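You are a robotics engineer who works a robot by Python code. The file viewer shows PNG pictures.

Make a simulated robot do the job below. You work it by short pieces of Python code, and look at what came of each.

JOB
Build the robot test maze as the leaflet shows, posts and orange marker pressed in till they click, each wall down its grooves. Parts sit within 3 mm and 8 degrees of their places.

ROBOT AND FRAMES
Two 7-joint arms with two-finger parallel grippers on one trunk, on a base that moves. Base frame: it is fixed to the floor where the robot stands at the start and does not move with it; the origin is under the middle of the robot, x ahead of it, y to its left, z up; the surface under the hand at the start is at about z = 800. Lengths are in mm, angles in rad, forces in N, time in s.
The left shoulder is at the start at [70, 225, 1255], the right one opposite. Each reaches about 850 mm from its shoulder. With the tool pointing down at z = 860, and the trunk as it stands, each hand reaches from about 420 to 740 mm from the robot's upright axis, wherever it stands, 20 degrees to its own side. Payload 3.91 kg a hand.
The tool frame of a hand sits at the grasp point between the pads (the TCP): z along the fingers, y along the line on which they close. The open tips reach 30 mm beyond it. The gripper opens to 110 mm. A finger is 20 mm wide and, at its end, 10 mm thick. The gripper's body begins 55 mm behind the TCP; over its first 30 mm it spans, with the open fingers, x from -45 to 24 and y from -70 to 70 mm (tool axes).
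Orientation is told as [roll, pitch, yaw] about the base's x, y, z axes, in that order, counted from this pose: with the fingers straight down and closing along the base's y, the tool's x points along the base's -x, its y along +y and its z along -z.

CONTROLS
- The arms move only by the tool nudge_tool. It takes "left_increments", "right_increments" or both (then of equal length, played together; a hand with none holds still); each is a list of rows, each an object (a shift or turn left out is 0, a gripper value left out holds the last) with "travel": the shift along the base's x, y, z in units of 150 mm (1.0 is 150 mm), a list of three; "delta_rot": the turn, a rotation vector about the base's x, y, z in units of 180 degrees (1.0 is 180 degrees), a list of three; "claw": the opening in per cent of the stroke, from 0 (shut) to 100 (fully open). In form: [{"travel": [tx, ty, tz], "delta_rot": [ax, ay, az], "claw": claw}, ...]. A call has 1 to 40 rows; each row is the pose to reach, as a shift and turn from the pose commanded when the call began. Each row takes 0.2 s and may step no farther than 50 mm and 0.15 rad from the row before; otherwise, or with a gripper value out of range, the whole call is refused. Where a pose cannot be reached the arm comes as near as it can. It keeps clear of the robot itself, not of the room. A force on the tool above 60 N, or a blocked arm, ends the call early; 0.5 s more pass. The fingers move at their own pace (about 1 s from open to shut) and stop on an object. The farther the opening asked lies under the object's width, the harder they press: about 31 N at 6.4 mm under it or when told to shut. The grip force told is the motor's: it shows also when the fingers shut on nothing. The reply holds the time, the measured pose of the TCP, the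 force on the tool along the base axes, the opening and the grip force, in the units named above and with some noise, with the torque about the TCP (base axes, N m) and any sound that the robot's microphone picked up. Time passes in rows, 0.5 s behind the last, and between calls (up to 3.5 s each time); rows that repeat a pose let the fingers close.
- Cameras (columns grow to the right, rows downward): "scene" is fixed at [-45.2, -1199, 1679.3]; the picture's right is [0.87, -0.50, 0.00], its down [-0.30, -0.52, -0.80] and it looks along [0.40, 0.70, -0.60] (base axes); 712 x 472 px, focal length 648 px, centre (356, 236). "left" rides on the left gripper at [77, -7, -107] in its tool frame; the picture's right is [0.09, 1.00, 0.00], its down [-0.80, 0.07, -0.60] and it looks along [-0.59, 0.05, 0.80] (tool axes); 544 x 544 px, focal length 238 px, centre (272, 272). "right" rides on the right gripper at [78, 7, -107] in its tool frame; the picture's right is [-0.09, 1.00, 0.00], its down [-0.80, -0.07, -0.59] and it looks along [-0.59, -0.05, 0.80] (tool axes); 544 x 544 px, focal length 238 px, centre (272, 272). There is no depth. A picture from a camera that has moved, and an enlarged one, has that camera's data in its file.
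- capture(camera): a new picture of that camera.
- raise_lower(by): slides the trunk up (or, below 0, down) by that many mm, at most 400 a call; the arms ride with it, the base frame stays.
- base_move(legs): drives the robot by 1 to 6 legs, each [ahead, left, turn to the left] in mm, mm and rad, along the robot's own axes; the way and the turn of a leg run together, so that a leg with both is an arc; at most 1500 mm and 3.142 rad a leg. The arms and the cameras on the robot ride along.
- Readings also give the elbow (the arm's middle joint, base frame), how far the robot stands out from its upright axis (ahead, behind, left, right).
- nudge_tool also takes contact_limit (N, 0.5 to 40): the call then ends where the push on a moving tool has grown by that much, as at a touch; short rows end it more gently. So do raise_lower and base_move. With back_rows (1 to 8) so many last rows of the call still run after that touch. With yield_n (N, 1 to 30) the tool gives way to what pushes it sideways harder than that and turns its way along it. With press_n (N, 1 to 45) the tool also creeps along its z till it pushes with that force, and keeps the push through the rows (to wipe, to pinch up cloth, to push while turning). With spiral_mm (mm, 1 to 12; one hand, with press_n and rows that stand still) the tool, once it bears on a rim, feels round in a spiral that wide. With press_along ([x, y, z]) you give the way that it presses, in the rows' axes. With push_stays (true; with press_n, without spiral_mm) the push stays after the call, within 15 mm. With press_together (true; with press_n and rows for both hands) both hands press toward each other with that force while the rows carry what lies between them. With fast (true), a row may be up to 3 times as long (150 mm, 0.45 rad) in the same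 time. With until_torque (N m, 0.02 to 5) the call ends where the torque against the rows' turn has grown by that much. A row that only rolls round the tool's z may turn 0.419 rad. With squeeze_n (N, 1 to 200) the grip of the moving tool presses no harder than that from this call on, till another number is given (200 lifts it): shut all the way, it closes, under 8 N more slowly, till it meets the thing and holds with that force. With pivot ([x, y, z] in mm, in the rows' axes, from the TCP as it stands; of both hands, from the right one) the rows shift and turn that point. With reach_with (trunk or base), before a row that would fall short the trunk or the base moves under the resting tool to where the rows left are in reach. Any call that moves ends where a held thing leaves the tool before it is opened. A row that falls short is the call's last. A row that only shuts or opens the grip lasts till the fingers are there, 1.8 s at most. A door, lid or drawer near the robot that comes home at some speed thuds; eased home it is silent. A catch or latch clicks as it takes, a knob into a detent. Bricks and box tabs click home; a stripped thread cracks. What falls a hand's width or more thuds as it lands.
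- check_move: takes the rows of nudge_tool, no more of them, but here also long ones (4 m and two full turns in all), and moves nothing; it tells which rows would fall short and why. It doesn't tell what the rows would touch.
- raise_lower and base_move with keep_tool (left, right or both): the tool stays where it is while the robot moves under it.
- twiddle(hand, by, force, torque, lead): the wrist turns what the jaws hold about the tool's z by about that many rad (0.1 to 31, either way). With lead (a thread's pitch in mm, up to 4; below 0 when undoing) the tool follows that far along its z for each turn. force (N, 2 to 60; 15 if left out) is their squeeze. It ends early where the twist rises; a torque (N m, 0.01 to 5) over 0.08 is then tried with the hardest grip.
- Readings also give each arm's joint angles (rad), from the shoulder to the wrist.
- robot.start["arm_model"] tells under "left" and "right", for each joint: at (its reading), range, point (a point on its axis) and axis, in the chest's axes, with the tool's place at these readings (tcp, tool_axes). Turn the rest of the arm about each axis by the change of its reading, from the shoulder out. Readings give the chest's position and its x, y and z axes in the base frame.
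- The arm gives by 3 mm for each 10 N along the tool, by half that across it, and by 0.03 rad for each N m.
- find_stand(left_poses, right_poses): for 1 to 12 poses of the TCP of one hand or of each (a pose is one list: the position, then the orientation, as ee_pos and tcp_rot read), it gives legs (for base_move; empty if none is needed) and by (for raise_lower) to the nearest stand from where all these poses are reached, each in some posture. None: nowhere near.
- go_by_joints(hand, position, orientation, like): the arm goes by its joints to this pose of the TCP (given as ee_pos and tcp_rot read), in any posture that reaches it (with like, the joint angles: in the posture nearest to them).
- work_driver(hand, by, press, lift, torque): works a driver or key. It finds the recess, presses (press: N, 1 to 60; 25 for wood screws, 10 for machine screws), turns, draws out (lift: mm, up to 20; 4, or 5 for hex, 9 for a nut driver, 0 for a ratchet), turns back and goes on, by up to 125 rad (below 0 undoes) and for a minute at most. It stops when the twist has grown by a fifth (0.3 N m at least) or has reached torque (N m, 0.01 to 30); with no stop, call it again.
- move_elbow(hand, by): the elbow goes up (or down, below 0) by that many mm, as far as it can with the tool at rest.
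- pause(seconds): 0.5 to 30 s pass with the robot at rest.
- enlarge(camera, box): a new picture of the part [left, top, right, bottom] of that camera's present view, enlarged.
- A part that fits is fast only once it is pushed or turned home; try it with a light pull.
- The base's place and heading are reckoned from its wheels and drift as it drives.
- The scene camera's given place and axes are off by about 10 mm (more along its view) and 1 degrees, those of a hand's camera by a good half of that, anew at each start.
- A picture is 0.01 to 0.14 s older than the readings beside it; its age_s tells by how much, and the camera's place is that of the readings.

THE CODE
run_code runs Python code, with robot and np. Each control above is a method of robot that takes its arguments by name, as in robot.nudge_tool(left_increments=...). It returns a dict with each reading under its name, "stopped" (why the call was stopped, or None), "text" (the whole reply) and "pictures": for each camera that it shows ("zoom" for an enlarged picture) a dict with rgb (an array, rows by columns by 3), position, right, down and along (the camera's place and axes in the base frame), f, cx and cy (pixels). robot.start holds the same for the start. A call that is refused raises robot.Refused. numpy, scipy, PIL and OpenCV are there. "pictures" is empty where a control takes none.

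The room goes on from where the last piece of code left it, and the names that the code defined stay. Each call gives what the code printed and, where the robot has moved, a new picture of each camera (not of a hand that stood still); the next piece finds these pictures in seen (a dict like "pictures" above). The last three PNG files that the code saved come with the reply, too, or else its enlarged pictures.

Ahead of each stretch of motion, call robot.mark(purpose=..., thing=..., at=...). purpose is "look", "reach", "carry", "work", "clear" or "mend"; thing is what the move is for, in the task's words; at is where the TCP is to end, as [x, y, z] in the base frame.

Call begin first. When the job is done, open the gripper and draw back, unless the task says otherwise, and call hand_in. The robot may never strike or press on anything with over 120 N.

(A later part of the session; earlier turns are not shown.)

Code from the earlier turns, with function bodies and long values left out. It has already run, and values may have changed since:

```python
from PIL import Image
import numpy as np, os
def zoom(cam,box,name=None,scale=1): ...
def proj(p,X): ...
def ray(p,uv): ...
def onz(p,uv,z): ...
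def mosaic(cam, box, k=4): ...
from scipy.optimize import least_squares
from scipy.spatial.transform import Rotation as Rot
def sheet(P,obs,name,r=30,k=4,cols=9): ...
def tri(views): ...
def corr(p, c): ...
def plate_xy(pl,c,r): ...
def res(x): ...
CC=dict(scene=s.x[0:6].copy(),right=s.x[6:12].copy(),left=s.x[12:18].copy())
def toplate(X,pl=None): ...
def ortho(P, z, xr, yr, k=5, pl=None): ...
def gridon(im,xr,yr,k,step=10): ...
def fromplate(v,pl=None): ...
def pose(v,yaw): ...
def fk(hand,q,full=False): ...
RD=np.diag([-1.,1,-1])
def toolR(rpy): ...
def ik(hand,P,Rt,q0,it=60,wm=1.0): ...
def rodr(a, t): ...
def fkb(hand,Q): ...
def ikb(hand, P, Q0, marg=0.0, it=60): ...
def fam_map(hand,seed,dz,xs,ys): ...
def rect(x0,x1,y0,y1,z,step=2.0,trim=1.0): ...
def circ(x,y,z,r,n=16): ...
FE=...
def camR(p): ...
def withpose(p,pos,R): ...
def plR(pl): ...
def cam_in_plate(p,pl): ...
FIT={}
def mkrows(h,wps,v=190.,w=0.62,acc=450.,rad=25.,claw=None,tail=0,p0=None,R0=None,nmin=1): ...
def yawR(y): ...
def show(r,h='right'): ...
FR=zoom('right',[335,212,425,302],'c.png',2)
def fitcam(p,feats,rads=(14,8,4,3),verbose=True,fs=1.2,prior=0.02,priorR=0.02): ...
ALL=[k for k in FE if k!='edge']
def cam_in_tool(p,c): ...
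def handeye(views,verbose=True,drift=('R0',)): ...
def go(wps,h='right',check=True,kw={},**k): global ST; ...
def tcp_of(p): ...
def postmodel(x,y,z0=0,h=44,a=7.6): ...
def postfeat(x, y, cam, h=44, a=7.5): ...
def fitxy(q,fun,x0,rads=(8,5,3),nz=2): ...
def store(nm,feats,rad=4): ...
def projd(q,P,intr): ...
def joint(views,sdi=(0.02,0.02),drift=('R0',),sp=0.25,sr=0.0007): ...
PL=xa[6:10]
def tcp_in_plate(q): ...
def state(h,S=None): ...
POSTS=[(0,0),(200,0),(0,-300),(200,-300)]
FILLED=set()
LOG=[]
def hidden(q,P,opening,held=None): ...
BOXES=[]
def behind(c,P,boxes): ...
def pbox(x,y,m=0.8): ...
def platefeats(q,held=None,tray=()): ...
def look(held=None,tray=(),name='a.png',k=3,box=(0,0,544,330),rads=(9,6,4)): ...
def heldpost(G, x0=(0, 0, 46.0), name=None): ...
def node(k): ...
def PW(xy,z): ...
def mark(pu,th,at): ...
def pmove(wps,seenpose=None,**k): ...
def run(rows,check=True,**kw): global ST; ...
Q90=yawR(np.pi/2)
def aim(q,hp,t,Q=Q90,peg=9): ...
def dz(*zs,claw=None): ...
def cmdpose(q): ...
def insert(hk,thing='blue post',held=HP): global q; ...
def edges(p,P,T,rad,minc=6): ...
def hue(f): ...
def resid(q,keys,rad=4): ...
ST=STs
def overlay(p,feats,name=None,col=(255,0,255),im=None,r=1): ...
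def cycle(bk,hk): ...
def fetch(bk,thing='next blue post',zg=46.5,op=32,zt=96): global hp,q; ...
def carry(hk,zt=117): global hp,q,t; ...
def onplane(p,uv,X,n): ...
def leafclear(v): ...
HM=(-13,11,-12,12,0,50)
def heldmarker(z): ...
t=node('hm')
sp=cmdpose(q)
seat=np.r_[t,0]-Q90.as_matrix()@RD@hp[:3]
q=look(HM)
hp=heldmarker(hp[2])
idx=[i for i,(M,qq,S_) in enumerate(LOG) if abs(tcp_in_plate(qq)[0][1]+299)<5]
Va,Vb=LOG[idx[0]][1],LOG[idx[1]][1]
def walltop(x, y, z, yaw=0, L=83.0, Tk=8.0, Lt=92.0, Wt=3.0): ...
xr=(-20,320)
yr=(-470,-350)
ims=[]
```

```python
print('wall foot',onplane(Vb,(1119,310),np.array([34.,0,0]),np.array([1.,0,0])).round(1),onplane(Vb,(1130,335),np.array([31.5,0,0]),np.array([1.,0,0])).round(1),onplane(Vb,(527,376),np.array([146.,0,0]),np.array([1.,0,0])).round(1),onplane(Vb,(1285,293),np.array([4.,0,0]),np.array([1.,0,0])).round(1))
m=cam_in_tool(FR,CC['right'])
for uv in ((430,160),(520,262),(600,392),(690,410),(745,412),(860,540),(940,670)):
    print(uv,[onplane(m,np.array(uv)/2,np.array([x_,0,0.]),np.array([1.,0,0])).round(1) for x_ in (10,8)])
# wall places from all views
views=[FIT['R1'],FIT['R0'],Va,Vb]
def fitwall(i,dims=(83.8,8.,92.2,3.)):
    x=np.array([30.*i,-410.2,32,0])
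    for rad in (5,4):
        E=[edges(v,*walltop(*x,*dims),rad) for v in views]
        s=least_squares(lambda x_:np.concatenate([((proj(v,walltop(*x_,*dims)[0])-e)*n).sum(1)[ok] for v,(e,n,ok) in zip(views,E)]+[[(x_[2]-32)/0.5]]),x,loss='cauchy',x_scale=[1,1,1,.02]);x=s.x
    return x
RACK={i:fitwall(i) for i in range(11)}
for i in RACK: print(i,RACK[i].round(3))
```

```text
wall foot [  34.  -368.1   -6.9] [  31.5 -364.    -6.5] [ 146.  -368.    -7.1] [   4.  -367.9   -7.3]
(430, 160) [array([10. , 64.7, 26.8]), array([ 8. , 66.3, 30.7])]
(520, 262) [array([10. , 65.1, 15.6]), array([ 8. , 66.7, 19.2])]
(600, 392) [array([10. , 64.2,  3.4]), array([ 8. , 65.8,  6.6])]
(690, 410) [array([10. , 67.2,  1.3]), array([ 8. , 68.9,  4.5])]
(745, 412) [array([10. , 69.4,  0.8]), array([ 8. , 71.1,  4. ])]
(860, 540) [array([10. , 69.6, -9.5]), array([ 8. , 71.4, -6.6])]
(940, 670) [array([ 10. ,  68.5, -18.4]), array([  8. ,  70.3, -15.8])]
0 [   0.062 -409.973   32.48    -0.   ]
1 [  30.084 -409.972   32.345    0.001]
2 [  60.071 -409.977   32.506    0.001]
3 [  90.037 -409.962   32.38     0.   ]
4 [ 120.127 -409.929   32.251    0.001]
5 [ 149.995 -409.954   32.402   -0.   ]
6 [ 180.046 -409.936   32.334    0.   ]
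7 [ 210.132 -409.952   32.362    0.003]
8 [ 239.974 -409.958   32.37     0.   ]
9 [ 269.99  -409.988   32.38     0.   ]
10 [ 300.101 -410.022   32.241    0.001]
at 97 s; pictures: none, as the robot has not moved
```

```python
WD=(83.8,8.,92.2,3.)
INRACK=set(range(11));WALLS=[]  # (x,y,yaw) of walls set on the plate
def wbox(x,y,z,yaw,m=0.6):
    a,b=(4+m,46+m) if abs(yaw)<0.1 else (46+m,4+m)
    return (x-a,x+a,y-b,y+b,z-40,z+m)
def wallsides(x,y,z,yaw):
    return walltop(x,y,z,yaw,*WD)
def platefeats(q,held=None,tray=()):
    c=q['position'];out=[]
    objs=[(pbox(*p),postfeat(*p,q)) for p in POSTS]
    objs+=[(wbox(30.*i,-410,32.4,0),wallsides(30.*i+0.05,-409.97,32.35,0)) for i in sorted(INRACK)]
    objs+=[(wbox(x,y,40,yw),None) for x,y,yw in WALLS]
    bx=[o[0] for o in objs]
    for k in FE:
        if k in FILLED or k=='edge': continue
        P,T=FE[k];h=behind(c,P,bx+BOXES);out.append((P[~h],T[~h]))
    for i,(b,f) in enumerate(objs):
        if f is None: continue
        P,T=f;h=behind(c,P,bx[:i]+bx[i+1:]+BOXES);out.append((P[~h],T[~h]))
    out+=[circ(150,-250,30.3,7.5,16)] if not behind(c,np.array([[150,-250,30.3]]),bx)[0] else []
    P=np.concatenate([f[0] for f in out]);T=np.concatenate([f[1] for f in out])
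    k=(P-c)@q['along']>20;P,T=P[k],T[k]
    h=hidden(q,P,ST['right_opening'],held)
    return P[~h],T[~h]
sp=cmdpose(q)
mark('clear','orange marker',fromplate((sp[0][0],sp[0][1],96)))
run([{'travel':[0,0,0],'claw':34/1.1}],check=False)
mark('reach','white wall',fromplate((180,-410,42.4)))
rows=pmove([(sp[0][0],sp[0][1],96),((180,-409.5,96),Q90),(180,-409.5,78)],sp,rad=[20,16])
for r_ in rows: r_['claw']=(34 if r_['travel'][2]*150<40 and abs(r_['travel'][1]*150)<30 else 19)/1.1
run(rows);q=look()
```

```text
t 98.5 stopped None | pos [542.0, -404.6, 849.4] rot [0.003, -0.002, 1.529] | F [0.8, -0.6, -0.1] M [0.0, 0.0, 0.02] | open 34.3 0.1
   q [1.665, 0.988, -2.154, 1.765, -1.065, -0.044, 0.791] chest z 1248.3 ["right joints allow a turn about the tool's z of: [2.269, -3.84]"]
t 101.1 stopped None | pos [564.8, -561.7, 890.3] rot [0.001, 0.008, 1.541] | F [-0.7, -0.6, 0.0] M [0.0, -0.05, 0.0] | open 18.6 0.0
   q [1.759, 1.185, -2.147, 1.471, -1.175, 0.099, 0.318] chest z 1250.0 ["right joints allow a turn about the tool's z of: [2.618, -3.316]"]
  fit: n 491 inl 453 rms 0.67 sd [0.07 0.11 0.03 0.18 0.09 0.06]
  seen [ 179.47 -408.63   77.62] [-0.001   0.0075  1.579 ]  read [ 179.33 -408.81   76.71] [-0.0009  0.0069  1.5765]  diff [0.13 0.18 0.91] [-0.0001  0.0007  0.0025]
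at 101 s; pictures: scene, right, a.png
```

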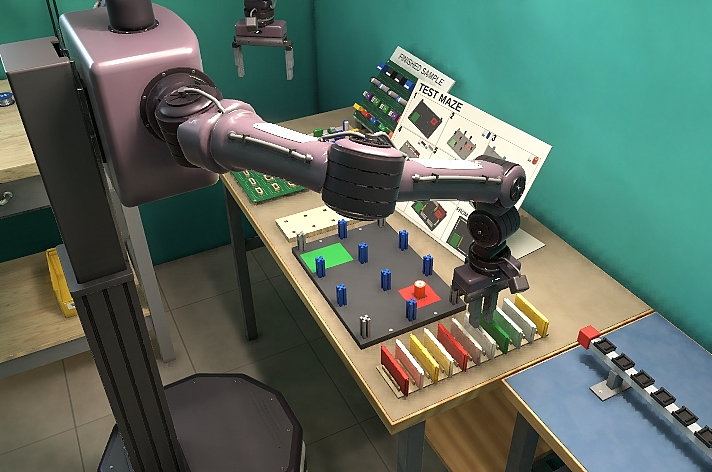

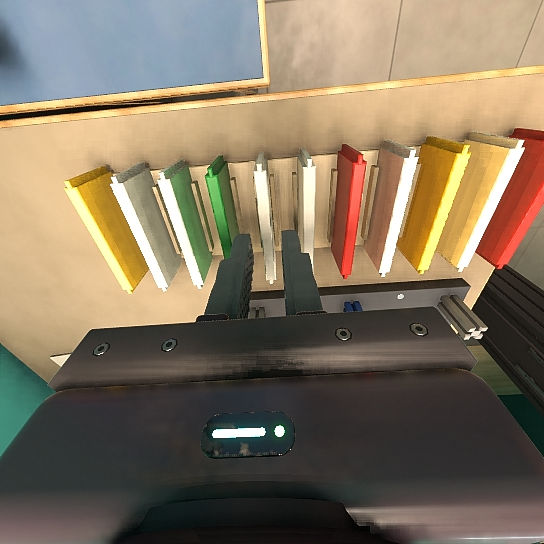

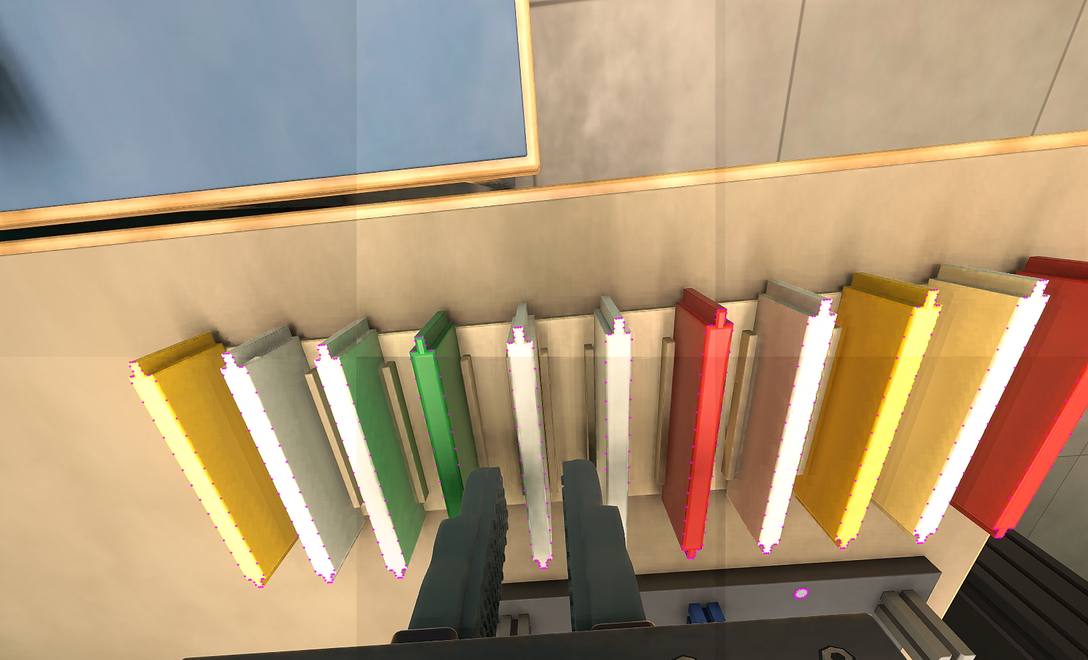

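```python
HW=(-47,47,-5,5,8,52)
def wallmodel(x):
    # in the tool frame; x = centre of the top (3), lean about tool x,y,z (3); the wall lies along tool x
    P=[];T=[]
    def add(p,t_): P.append(p);T.append(t_)
    for s in (-1,1):
        for v in np.arange(16,40.1,2): add([v,s*4,0],[1,0,0])
        for v in np.arange(-40,-16.1,3): add([v,s*4,0],[1,0,0])
        for u in (2.3,2.8,3.3): add([41.9,s*u,0],[0,1,0])
        for u in (2.2,2.6,3.0,3.4): add([41.9,s*u,40],[0,1,0])
        for v in (43.3,44.2,45.1): add([v,s*1.5,0],[1,0,0])
        for z in np.arange(8,39,3.): add([41.9,s*4,z],[0,0,1])
        for z in np.arange(30,39.5,1.5): add([46.1,s*1.5,z],[0,0,1])
    for u in (-1,-0.5,0,0.5,1): add([46.1,u,0],[0,1,0]);add([46.1,u,40],[0,1,0])
    R=Rot.from_rotvec(x[3:6]);return R.apply(np.array(P,float))+x[:3],R.apply(np.array(T,float))
def heldwall(x0,name='b.png',sd=(0.6,0.3,0.3,0.004,0.004,0.004)):
    G=mosaic('right',[215,105,315,335],5);m=cam_in_tool(G,CC['right']);x=np.array(x0,float)
    for rad in (9,6,4):
        P,T=wallmodel(x);e,n,ok=edges(m,P,T,rad,minc=4);ok&=~hidden(m,P,ST['right_opening']+2)
        f=lambda x_:((proj(m,wallmodel(x_)[0])-e)*n).sum(1)[ok]
        s=least_squares(lambda x_:np.r_[np.sign(f(x_))*1.2*np.sqrt(np.log1p((f(x_)/1.2)**2)),(x_-x0)/np.array(sd)],x,x_scale=[1,1,1,.02,.02,.02]);x=s.x
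    r=f(x);print('  held wall',x[:3].round(2),x[3:].round(4),'inl',int((np.abs(r)<1.5).sum()),'of',len(r))
    P,T=wallmodel(x);overlay(m,[(P[ok],T[ok])],name)
    return x,m
sp=cmdpose(q)
rows=pmove([((180.05,-410,42.4),Q90)],sp,v=100);rows+=[dict(rows[-1]),dict(rows[-1],claw=0)]
run(rows);INRACK.discard(6)
SHOW={'a.png','b.png'}
q=look(HW)
def expectwall(i):
    pp,RR=tcp_in_plate(q);Rt=RR.as_matrix()@RD
    rv=Rot.from_matrix(Rt.T@(Q90.as_matrix()@RD)).as_rotvec()
    c=Rt.T@(np.array([30.*i+0.05,-409.97,32.35])-pp);print('  in the rack',c.round(2),rv.round(4))
    return np.array([c[0],0,c[2],0,rv[1],0])
hw0=expectwall(6);hw,mG=heldwall(hw0)
```

```text
t 102.8 stopped None | pos [567.2, -564.0, 853.5] rot [0.003, -0.001, 1.526] | F [-0.3, -0.1, -0.5] M [-0.05, -0.01, -0.02] | open 7.1 30.7
   q [1.658, 1.143, -2.15, 1.407, -1.082, 0.115, 0.325] chest z 1250.0 ["right joints allow a turn about the tool's z of: [2.793, -3.316]"]
  fit: n 293 inl 265 rms 0.70 sd [0.06 0.1  0.03 0.24 0.1  0.08]
  seen [ 180.83 -409.79   41.94] [ 0.0037 -0.0017  1.5642]  read [ 180.93 -409.32   41.79] [ 0.0044 -0.0037  1.5636]  diff [-0.1  -0.47  0.15] [-0.0008  0.002   0.0006]
  in the rack [0.2  0.75 9.6 ] [ 0.0036  0.0017 -0.0066]
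  held wall [ 0.25 -0.13  9.71] [-0.0065  0.0027 -0.0004] inl 86 of 94
at 103 s; pictures: scene, right, a.png, b.png
```

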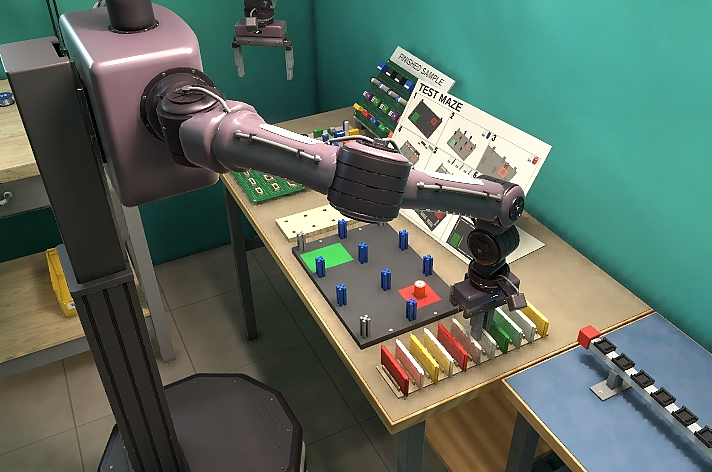

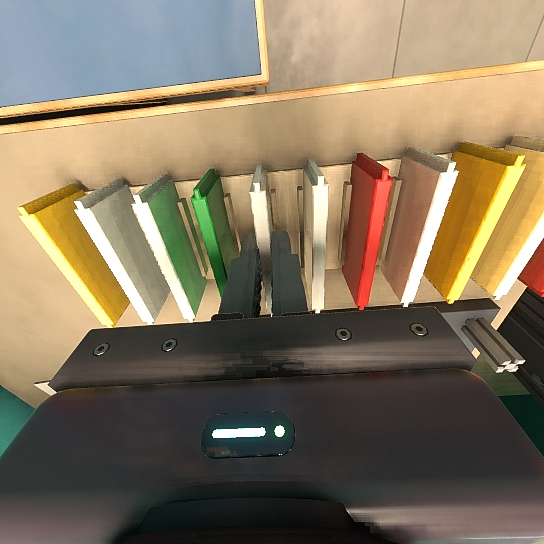

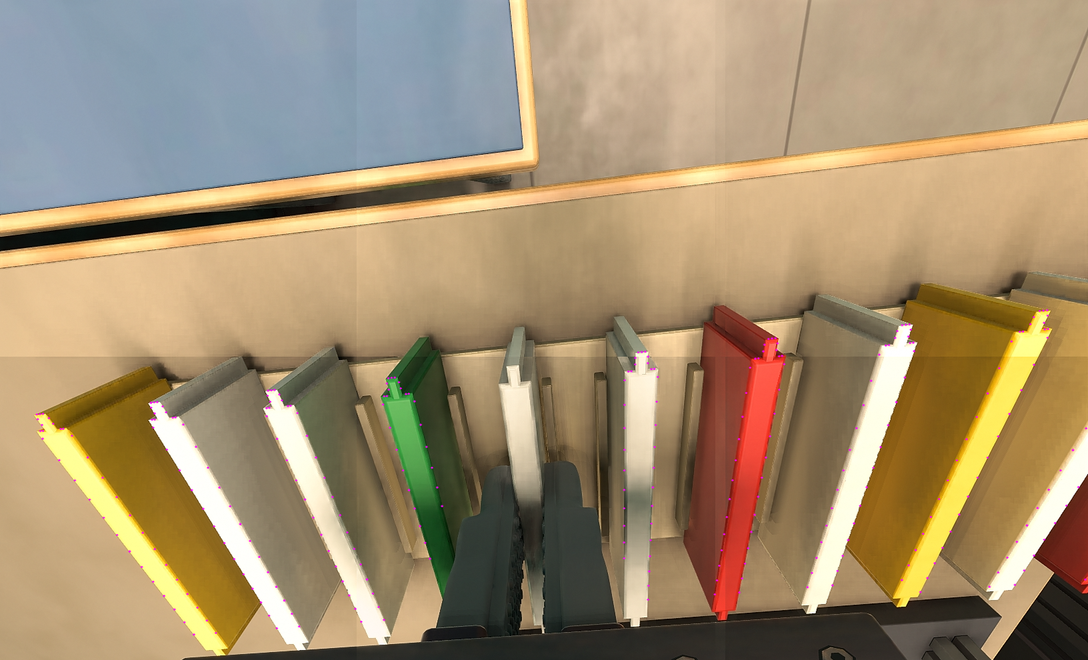

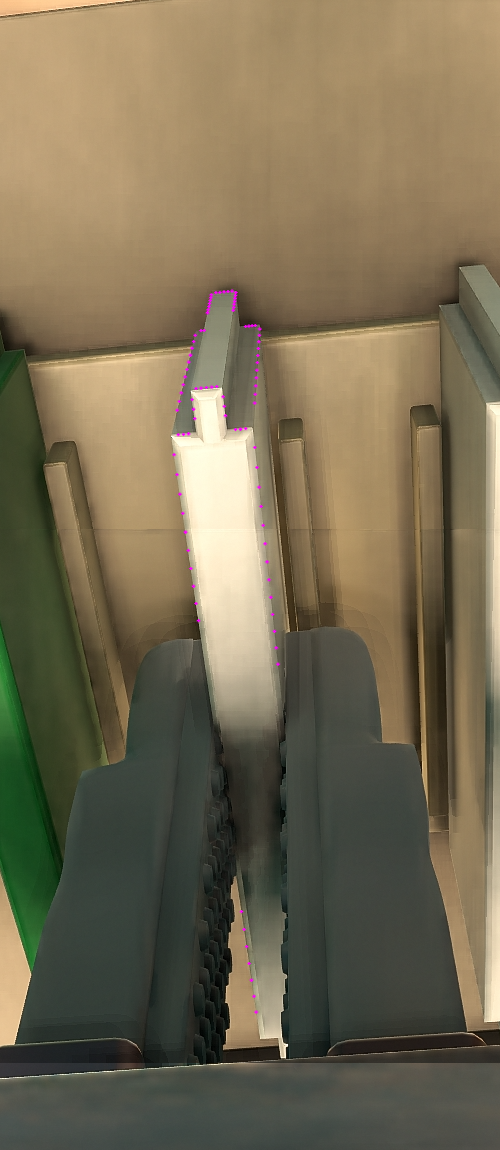

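```python
Q180=yawR(np.pi)
def seatwall(hw,t,Q):
    """TCP pose in the plate frame that has the held wall standing at t"""
    Rw=Rot.from_rotvec(hw[3:6]).as_matrix()
    Rt=Q.as_matrix()@RD@Rw.T
    foot=hw[:3]+Rw@[0,0,40.]
    return np.r_[t,0]-Rt@foot,Rot.from_matrix(Rt@RD)
def wallends(q,hw,t,Q):
    pp,RR=tcp_in_plate(q);Rt=RR.as_matrix()@RD;Rw=Rot.from_rotvec(hw[3:6]).as_matrix();A=Q.as_matrix()@RD
    for s,nm in ((1,'near'),(-1,'far ')):
        X=pp+Rt@(hw[:3]+Rw@[s*46.1,0,40.]);d=X-(np.r_[t,0]+A@[s*46.1,0,0]);dl=A.T@d
        print('  %s foot: along %.2f across %.2f height %.2f'%(nm,dl[0],dl[1],X[2]))
def carrywall(t,Q,thing,zt=108,e=(0,0),via=None):
    global q,hw
    sp=cmdpose(q);seat,Rs=seatwall(hw,t,Q)
    mark('carry',thing+' to its grooves',fromplate(seat));s=seat+[e[0],e[1],0]
    W=[(sp[0][0],sp[0][1],zt)]+([via] if via is not None else [])+[((s[0],s[1],zt),Q),tuple(s+[0,0,49.5])]
    run(pmove(W,sp,rad=[22]+([30] if via is not None else [])+[8]))
    q=look(HW);hw,m=heldwall(hw,sd=(0.5,0.3,0.2,0.004,0.004,0.004));wallends(q,hw,t,Q)
    # the posts' grooves drawn into the close picture
    mp=withpose(m,q['position'],camR(q));A=Q.as_matrix()@RD;c=np.r_[t,0]+A@[50,0,0]
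    im=overlay(m,[wallmodel(hw)]);overlay(mp,[rect(c[0]-3.5,c[0]+3.5,c[1]-3.5,c[1]+3.5,44,0.7,0),rect(c[0]-7.5,c[0]+7.5,c[1]-7.5,c[1]+7.5,44,1,0)],'b.png',col=(0,255,0),im=im)
tA=np.array([200.,-50]);carrywall(tA,Q90,'white wall',e=(0,-0.8))
```

```text
t 106.7 stopped None | pos [598.7, -206.7, 912.9] rot [0.002, -0.003, 1.531] | F [0.0, 0.3, 0.2] M [0.02, -0.04, 0.02] | open 7.1 31.2
   q [1.679, 0.438, -1.955, 1.576, -1.23, 0.096, 1.175] chest z 1247.0 ["right joints allow a turn about the tool's z of: [1.92, -4.363]"]
  fit: n 303 inl 296 rms 0.43 sd [0.14 0.2  0.12 0.25 0.18 0.14]
  seen [199.45 -50.75  99.89] [ 0.0018 -0.0036  1.5694]  read [199.51 -51.24  98.28] [ 0.0032 -0.0022  1.5699]  diff [-0.06  0.5   1.61] [-0.0014 -0.0014 -0.0005]
  held wall [ 0.25 -0.09  9.69] [-0.0034  0.0027 -0.0003] inl 83 of 92
  near foot: along 0.93 across 0.73 height 50.16
  far  foot: along 0.93 across 0.63 height 50.25
at 107 s; pictures: scene, right, a.png, b.png
```

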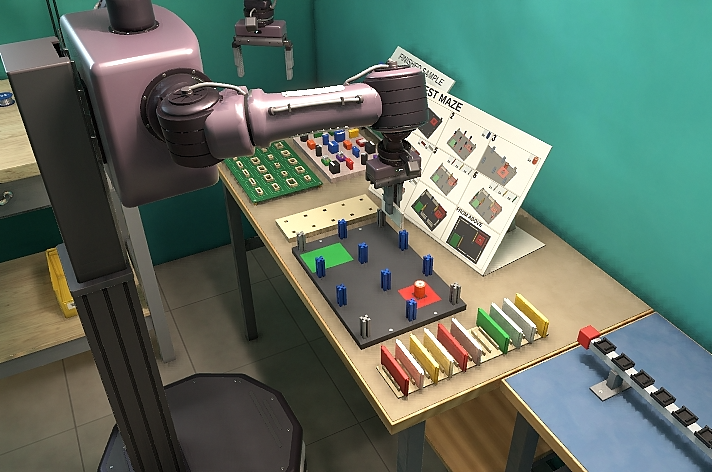

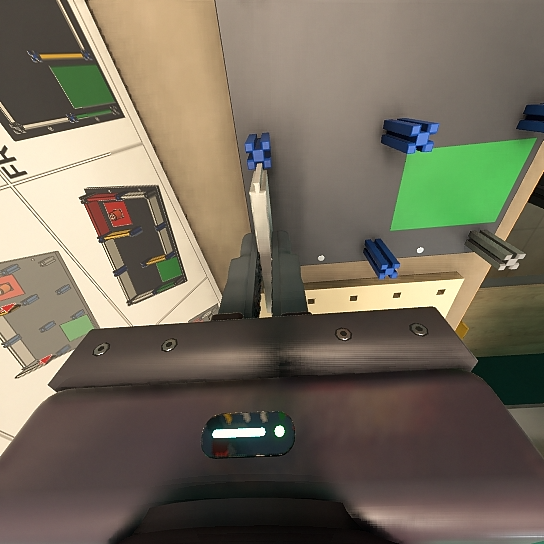

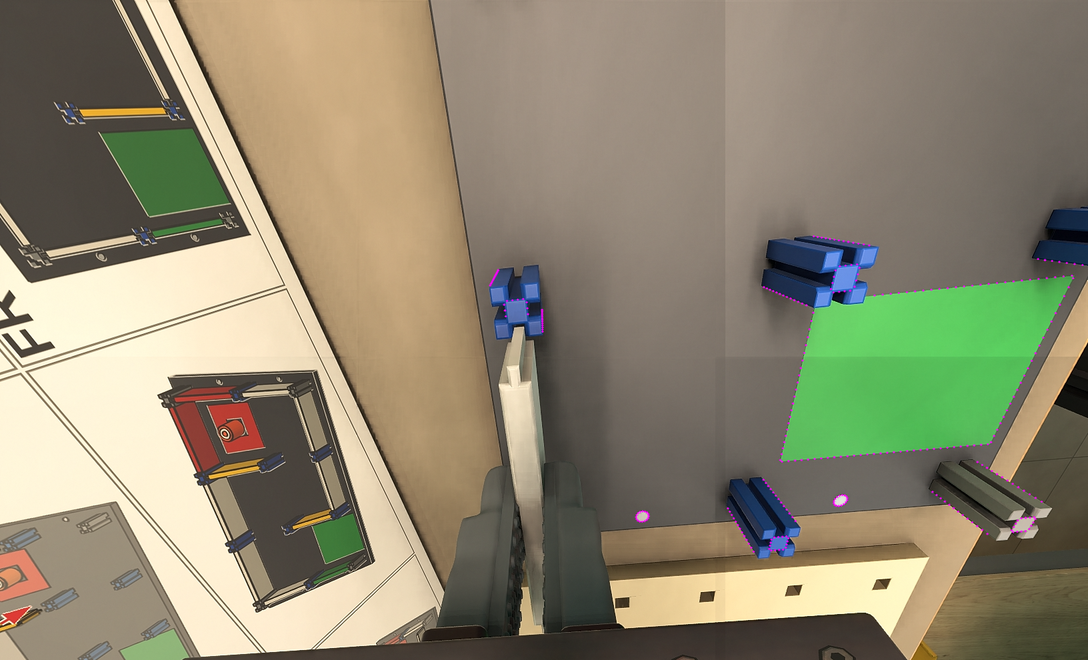

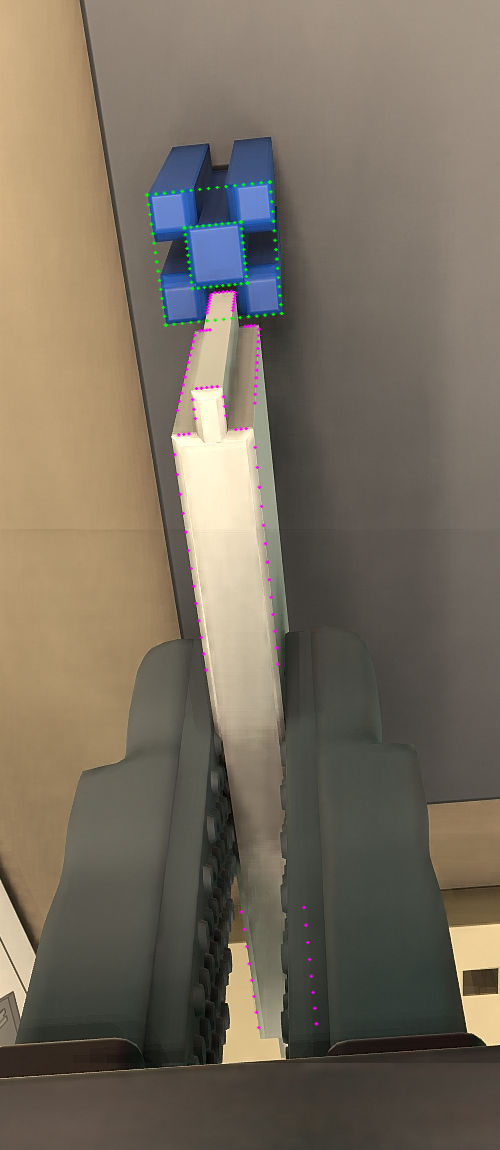

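```python
def rowsto(sp,poses):
    out=[]
    for p,R in poses:
        d=plR(PL)@(np.array(p)-sp[0]);rv=plR(PL)@(R*sp[1].inv()).as_rotvec()
        out.append({'travel':[float(a) for a in d/150],'delta_rot':[float(a) for a in rv/np.pi]})
    return out
def slide(t,Q,thing,lim=6,hs=(47.5,45.8,44.5,43.2,41.8,39.5,35,30,25,20,15,10,6,3,1,-0.3,-1.2),rotgain=0.6):
    global q,hw
    sp=tcp_in_plate(q);seat,Rs=seatwall(hw,t,Q)
    Rs=Rot.from_rotvec(rotgain*(Rs*sp[1].inv()).as_rotvec())*sp[1]
    seat=np.r_[t,0]-Rs.as_matrix()@RD@(hw[:3]+Rot.from_rotvec(hw[3:6]).apply([0,0,40.]))
    mark('work','slide the '+thing+' down its grooves',fromplate(seat))
    run(rowsto(sp,[(seat+[0,0,h],Rs) for h in hs]),contact_limit=lim)
    q=look(HW);hw,m=heldwall(hw,sd=(0.5,0.3,0.5,0.004,0.006,0.004));wallends(q,hw,t,Q)
slide(tA,Q90,'white wall')
```

```text
t 110.8 stopped stopped in row 17 (right hand): the force on the tool changed by as much as was asked; the commanded pose now lies on the row's line, as far along as the tool got | pos [600.1, -204.4, 863.7] rot [-0.003, -0.004, 1.533] | F [-0.9, -0.2, 1.0] M [0.06, 0.04, 0.02] | open 7.1 30.9
   q [1.595, 0.4, -2.011, 1.504, -1.138, 0.045, 1.148] chest z 1248.3 ["right joints allow a turn about the tool's z of: [1.92, -4.363]", "stopped in row 17 (right hand): the force on the tool changed by as much as was asked; the commanded pose now lies on the row's line, as far along as the tool got"]
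  fit: n 187 inl 179 rms 0.25 sd [0.13 0.13 0.1  0.23 0.23 0.19]
  seen [199.69 -49.66  50.72] [-0.0029 -0.0031  1.5713]  read [199.77 -50.51  49.65] [-0.0018 -0.0026  1.5704]  diff [-0.08  0.85  1.07] [-0.0011 -0.0006  0.0009]
  held wall [ 0.23 -0.1   9.72] [0.0082 0.0197 0.0009] inl 56 of 60
  near foot: along 0.52 across -0.23 height 1.77
  far  foot: along 0.53 across -0.28 height 0.24
at 111 s; pictures: scene, right, a.png, b.png
```

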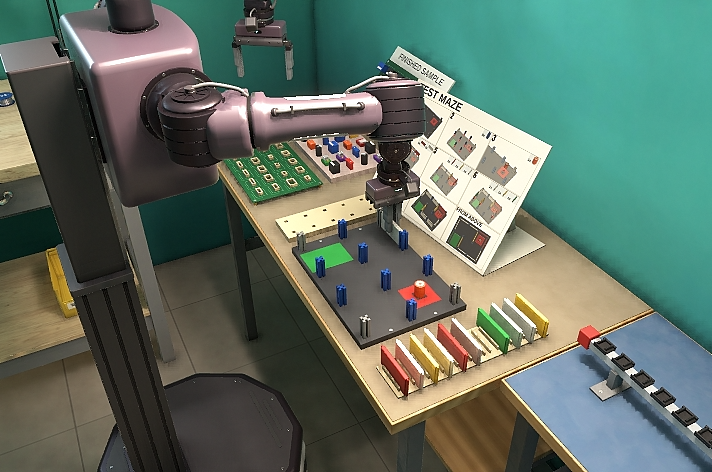

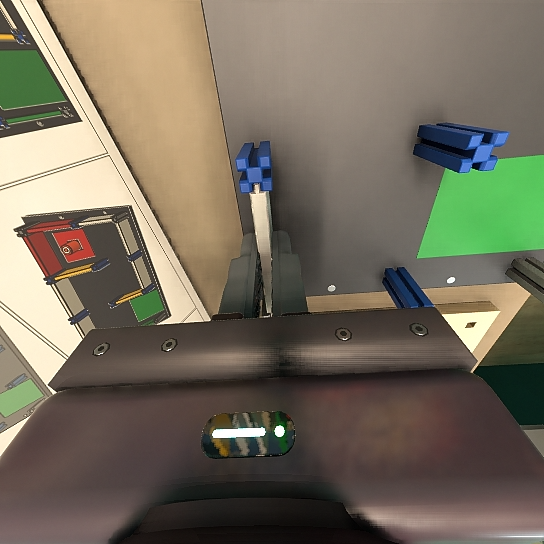

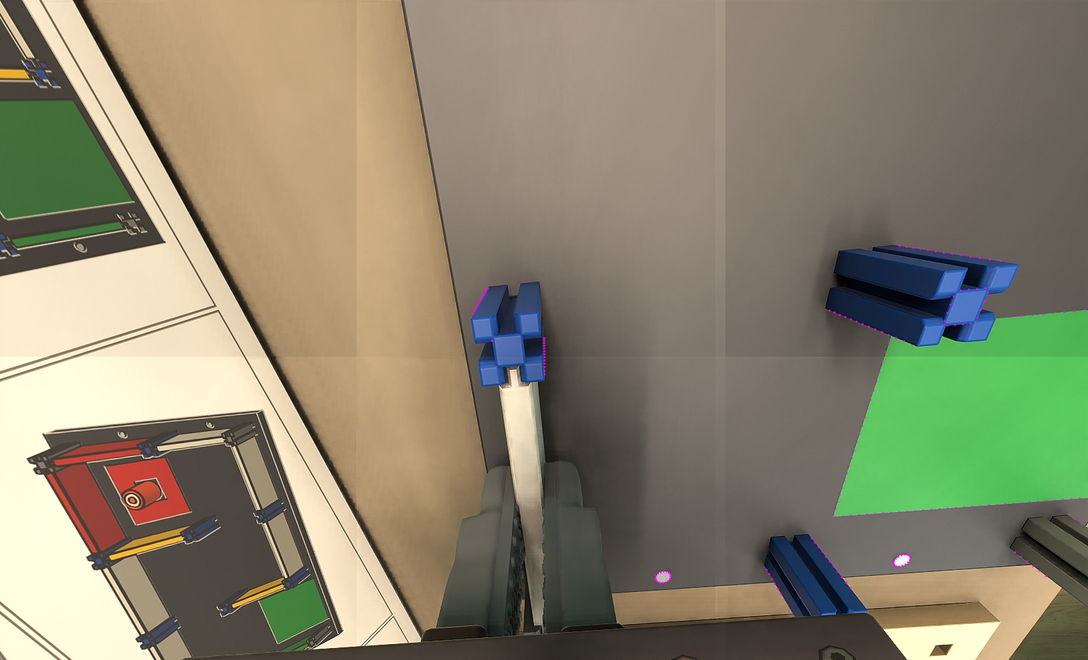

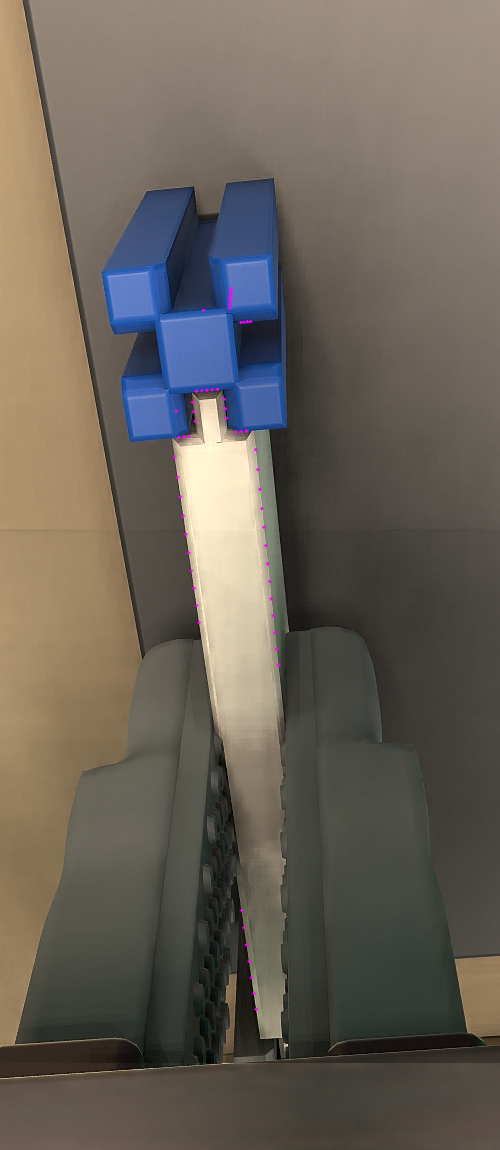

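```python
def slide(t,Q,thing,lim=6,hs=(47.5,45.8,44.5,43.2,41.8,39.5,35,30,25,20,15,10,6,3,1.3,0.2,-0.7),rotgain=0.6):
    global q,hw
    sp=tcp_in_plate(q);seat,Rs=seatwall(hw,t,Q)
    Rs=Rot.from_rotvec(rotgain*(Rs*sp[1].inv()).as_rotvec())*sp[1]
    seat=np.r_[t,0]-Rs.as_matrix()@RD@(hw[:3]+Rot.from_rotvec(hw[3:6]).apply([0,0,40.]))
    mark('work','slide the '+thing+' down its grooves',fromplate(seat))
    run(rowsto(sp,[(seat+[0,0,h],Rs) for h in hs]),contact_limit=lim)
    q=look(HW);wallends(q,hw,t,Q)
    G=zoom('right',[215,125,315,225]);overlay(cam_in_tool(G,CC['right']),[(wallmodel(hw)[0][wallmodel(hw)[0][:,2]<hw[2]+2],None)],'b.png')
    assert tcp_in_plate(q)[0][2]-seat[2]<2
    WALLS.append((t[0],t[1],0. if Q is Q90 else np.pi/2))
def show(r,h='right'):
    print('t',r['time_s'],'| pos',r[h+'_ee_pos'],'rot',r[h+'_tcp_rot'],'| F',r[h+'_wrist_force'],'M',r[h+'_wrist_torque'],'| open',r[h+'_opening'],r[h+'_gripper_force'])
    known=('time_s','left_','right_','trunk travel','robot x','stands out','chest','right joints allow')
    ex=[l for l in r['text'].split('\n') if not l.startswith(known)]
    print('   q',r[h+'_joint angles'],'chest z',r['chest position'][2],ex)
def fetchwall(i,thing,zt=94,e=(0,0)):
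    global q,hw
    sp=cmdpose(q);b=np.array([30.*i+0.05,-410])
    mark('clear','wall in its grooves',fromplate((sp[0][0],sp[0][1],zt)))
    run([{'travel':[0,0,0],'claw':19/1.1}],check=False)
    mark('reach',thing,PW(b,42.4));b=b+e
    rows=pmove([(sp[0][0],sp[0][1],zt),((b[0],b[1],zt),Q90),(b[0],b[1],42.6)],sp,rad=[18,20],claw=19)
    rows+=[dict(rows[-1]),dict(rows[-1],claw=0)]
    run(rows);INRACK.discard(i)
    assert ST['stopped'] is None and 6<ST['right_opening']<8.6
    q=look(HW,name='c.png');hw,m=heldwall(expectwall(i),name=None)
WALLS.append((200.,-50.,0.))
tB=np.array([200.,-150])
fetchwall(8,'second white wall');carrywall(tB,Q90,'white wall')
```

```text
t 111.7 | pos [599.7, -204.6, 863.7] rot [-0.001, -0.002, 1.533] | F [-0.8, 0.0, 0.3] M [-0.02, 0.01, 0.0] | open 19.2 0.1
   q [1.595, 0.401, -2.011, 1.508, -1.14, 0.045, 1.15] chest z 1248.3 []
t 116.7 | pos [626.0, -566.0, 857.0] rot [0.0, 0.005, 1.533] | F [0.6, 1.0, -0.4] M [-0.01, -0.01, 0.0] | open 7.1 31.1
   q [1.625, 0.935, -2.166, 1.131, -1.072, 0.248, 0.288] chest z 1248.3 []
  fit: n 181 inl 161 rms 0.67 sd [0.1  0.15 0.05 0.35 0.17 0.13]
  seen [ 240.04 -410.48   42.89] [-0.002   0.0056  1.5706]  read [ 239.72 -410.17   43.61] [-0.0004  0.0043  1.5697]  diff [ 0.32 -0.31 -0.71] [-0.0015  0.0013  0.0009]
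  in the rack [-0.57  0.01 10.54] [-0.002  -0.0056 -0.0002]
  held wall [-1.73 -0.11 10.49] [-0.0024 -0.0049  0.0011] inl 84 of 92
t 119.9 | pos [596.0, -306.1, 912.5] rot [0.002, -0.003, 1.531] | F [1.6, 0.0, -0.9] M [-0.01, 0.0, 0.04] | open 7.1 30.8
   q [1.681, 0.71, -1.967, 1.653, -1.237, 0.058, 0.974] chest z 1251.4 []
  fit: n 306 inl 297 rms 0.44 sd [0.15 0.18 0.13 0.26 0.2  0.15]
  seen [ 200.76 -151.12   99.54] [ 0.0014 -0.0069  1.5698]  read [ 200.9  -150.63   98.56] [ 0.0026 -0.0044  1.5699]  diff [-0.14 -0.49  0.98] [-0.0011 -0.0025 -0.0001]
  held wall [-1.78 -0.1  10.47] [-0.0026 -0.0051 -0.0001] inl 79 of 88
  near foot: along -1.21 across -0.65 height 48.53
  far  foot: along -1.20 across -0.73 height 49.63
at 120 s; pictures: scene, right, a.png, b.png
```

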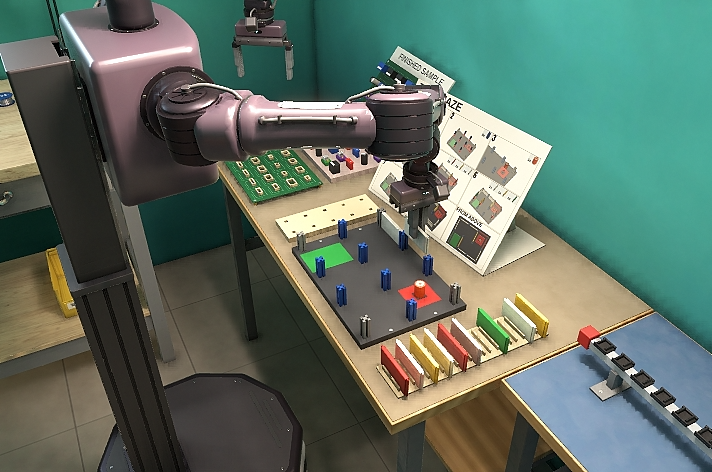

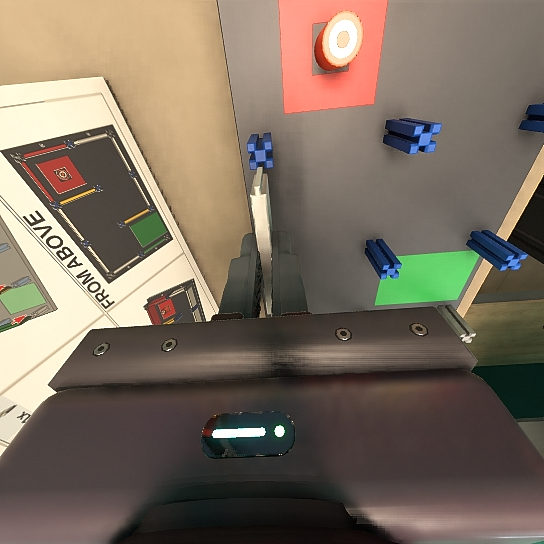

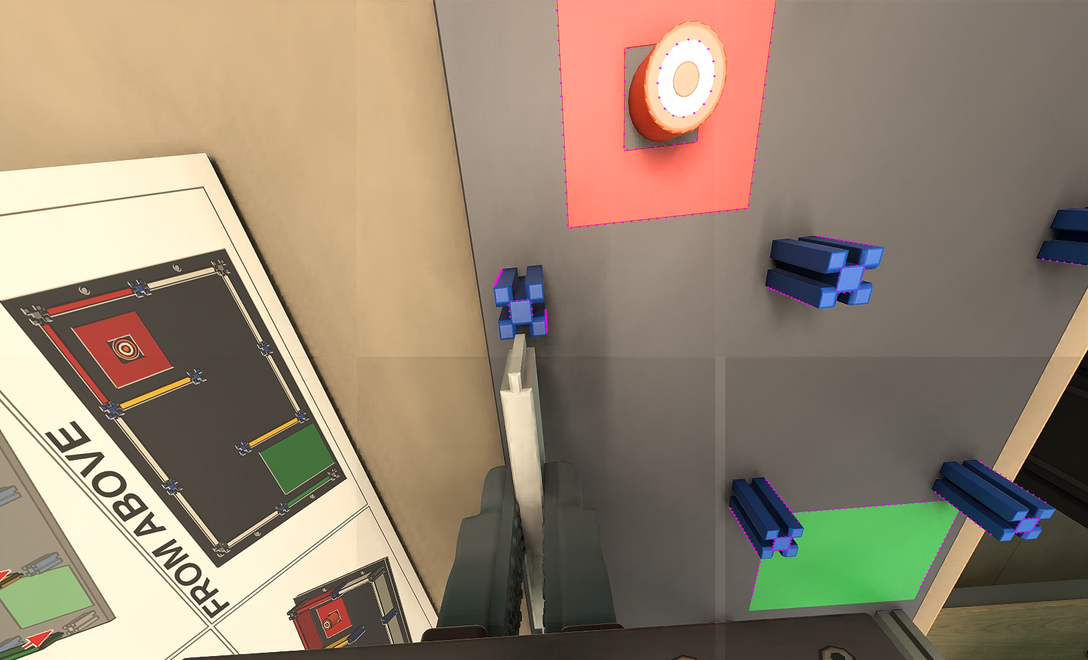

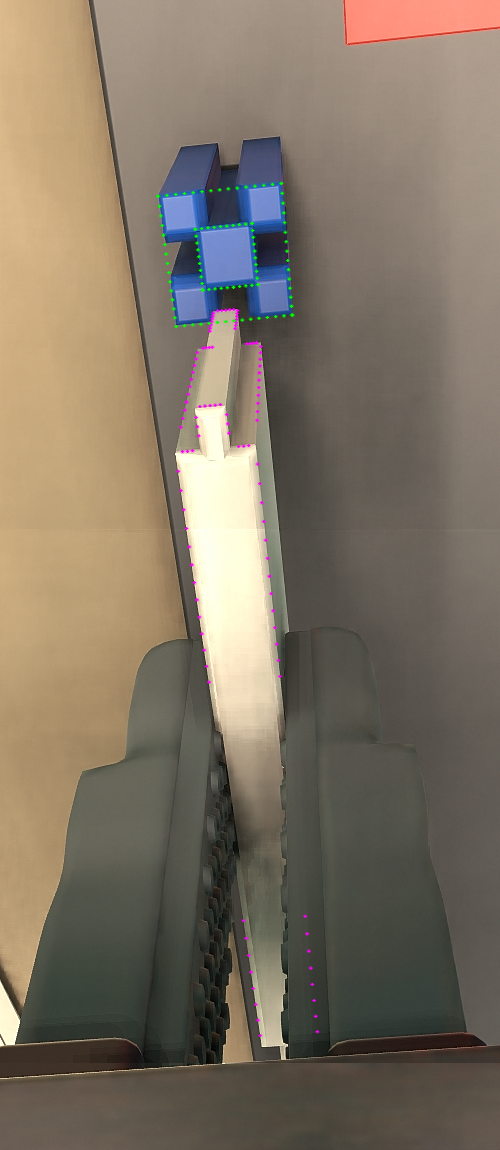

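```python
slide(tB,Q90,'white wall',rotgain=0.75)
```

```text
t 123.6 | pos [594.7, -307.9, 865.6] rot [-0.004, 0.005, 1.534] | F [0.1, 1.3, 3.7] M [0.05, -0.06, -0.02] | open 7.1 30.9
   q [1.583, 0.679, -1.995, 1.588, -1.155, -0.005, 0.946] chest z 1251.5 []
  fit: n 197 inl 189 rms 0.40 sd [0.14 0.11 0.11 0.23 0.25 0.17]
  seen [ 200.05 -152.15   51.23] [-0.0017  0.0044  1.5698]  read [ 200.15 -151.99   50.29] [-0.0014  0.0032  1.5698]  diff [-0.1  -0.16  0.93] [-0.0003  0.0011 -0.    ]
  near foot: along 0.39 across -0.09 height 0.72
  far  foot: along 0.39 across -0.17 height 0.78
at 124 s; pictures: scene, right, a.png, b.png
```

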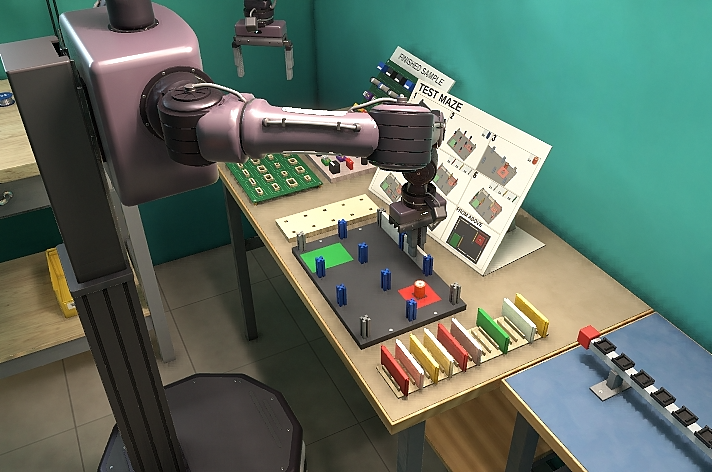

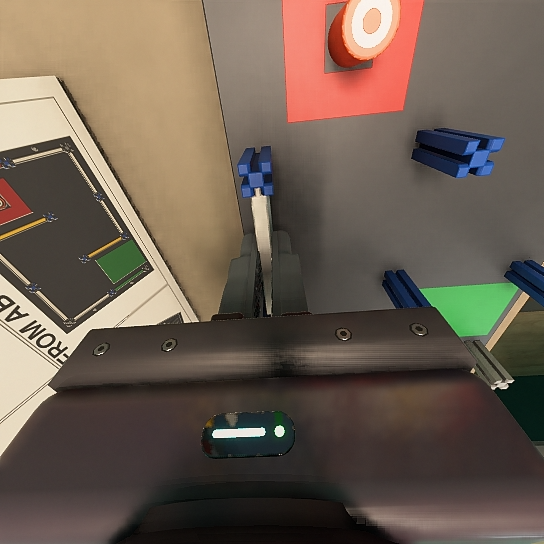

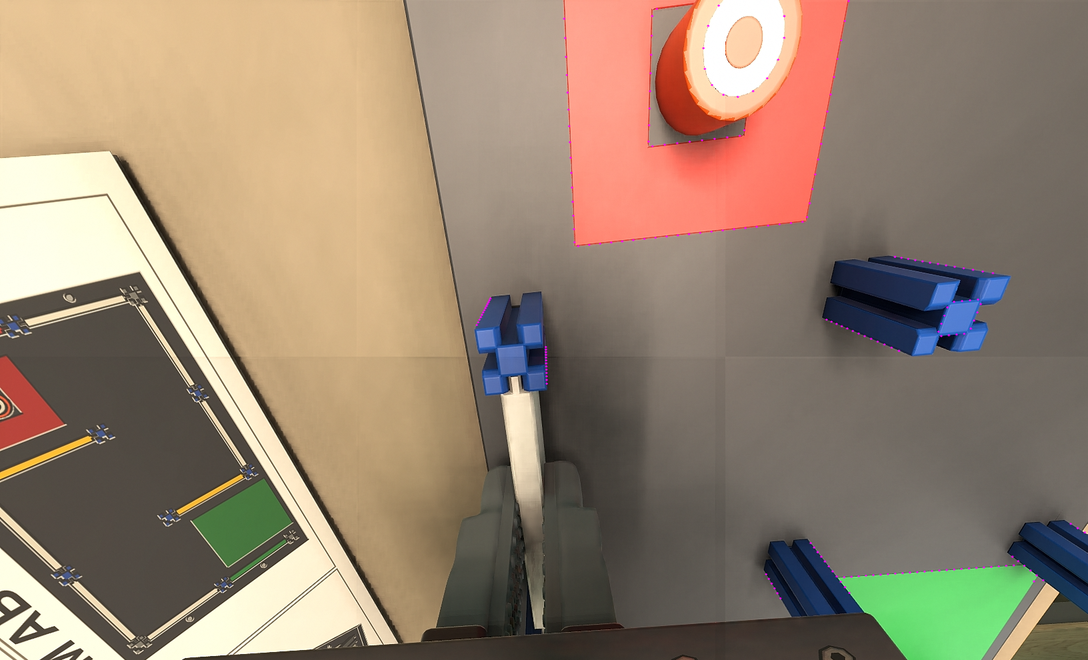

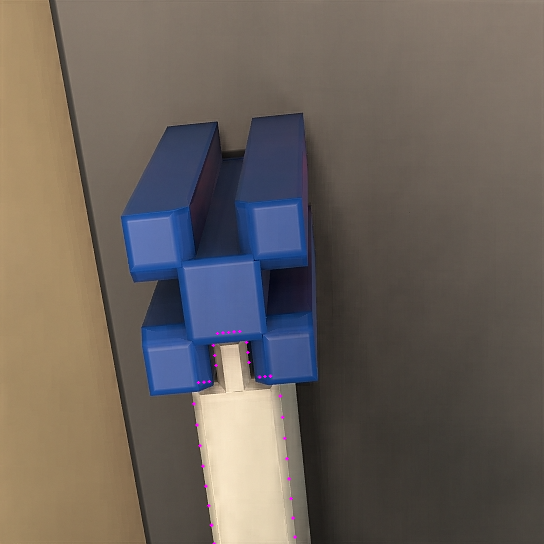

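```python
tC=np.array([200.,-250])
fetchwall(4,'red wall');carrywall(tC,Q90,'red wall')
```

```text
t 125.1 | pos [595.0, -307.5, 865.3] rot [-0.002, 0.008, 1.533] | F [0.7, 0.3, 0.0] M [-0.03, 0.02, 0.0] | open 18.8 0.0
   q [1.581, 0.675, -1.993, 1.585, -1.157, -0.005, 0.946] chest z 1251.4 []
t 129.3 | pos [502.5, -562.2, 853.8] rot [-0.001, 0.004, 1.537] | F [1.6, 0.3, 0.0] M [-0.04, -0.07, -0.05] | open 7.0 30.9
   q [1.662, 1.36, -2.117, 1.648, -1.108, -0.019, 0.314] chest z 1252.0 []
  fit: n 225 inl 186 rms 0.73 sd [0.07 0.13 0.04 0.3  0.11 0.12]
  seen [ 119.   -410.64   42.1 ] [-0.0025  0.0021  1.5764]  read [ 119.7  -410.32   41.79] [-0.0029 -0.0005  1.5764]  diff [-0.71 -0.32  0.3 ] [0.0004 0.0026 0.    ]
  in the rack [-0.68 -1.03  9.75] [-0.0026 -0.0021  0.0056]
  held wall [-1.38 -0.05  9.63] [-0.0005  0.0018  0.0041] inl 85 of 91
t 131.5 | pos [591.8, -405.3, 913.9] rot [0.0, -0.005, 1.527] | F [-0.1, -0.2, 0.4] M [0.02, -0.01, 0.0] | open 7.0 30.7
   q [1.721, 0.937, -2.016, 1.642, -1.236, 0.066, 0.74] chest z 1249.6 []
  fit: n 343 inl 332 rms 0.40 sd [0.11 0.13 0.07 0.22 0.12 0.1 ]
  seen [ 200.28 -250.6    99.79] [-0.0012 -0.0057  1.5678]  read [ 200.02 -251.33   98.71] [ 0.     -0.0048  1.5677]  diff [0.25 0.74 1.08] [-0.0012 -0.001   0.0001]
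  held wall [-1.48 -0.04  9.6 ] [-0.0002  0.0037  0.0021] inl 83 of 89
  near foot: along -1.02 across -0.14 height 50.10
  far  foot: along -1.02 across -0.61 height 50.29
at 132 s; pictures: scene, right, a.png, b.png
```

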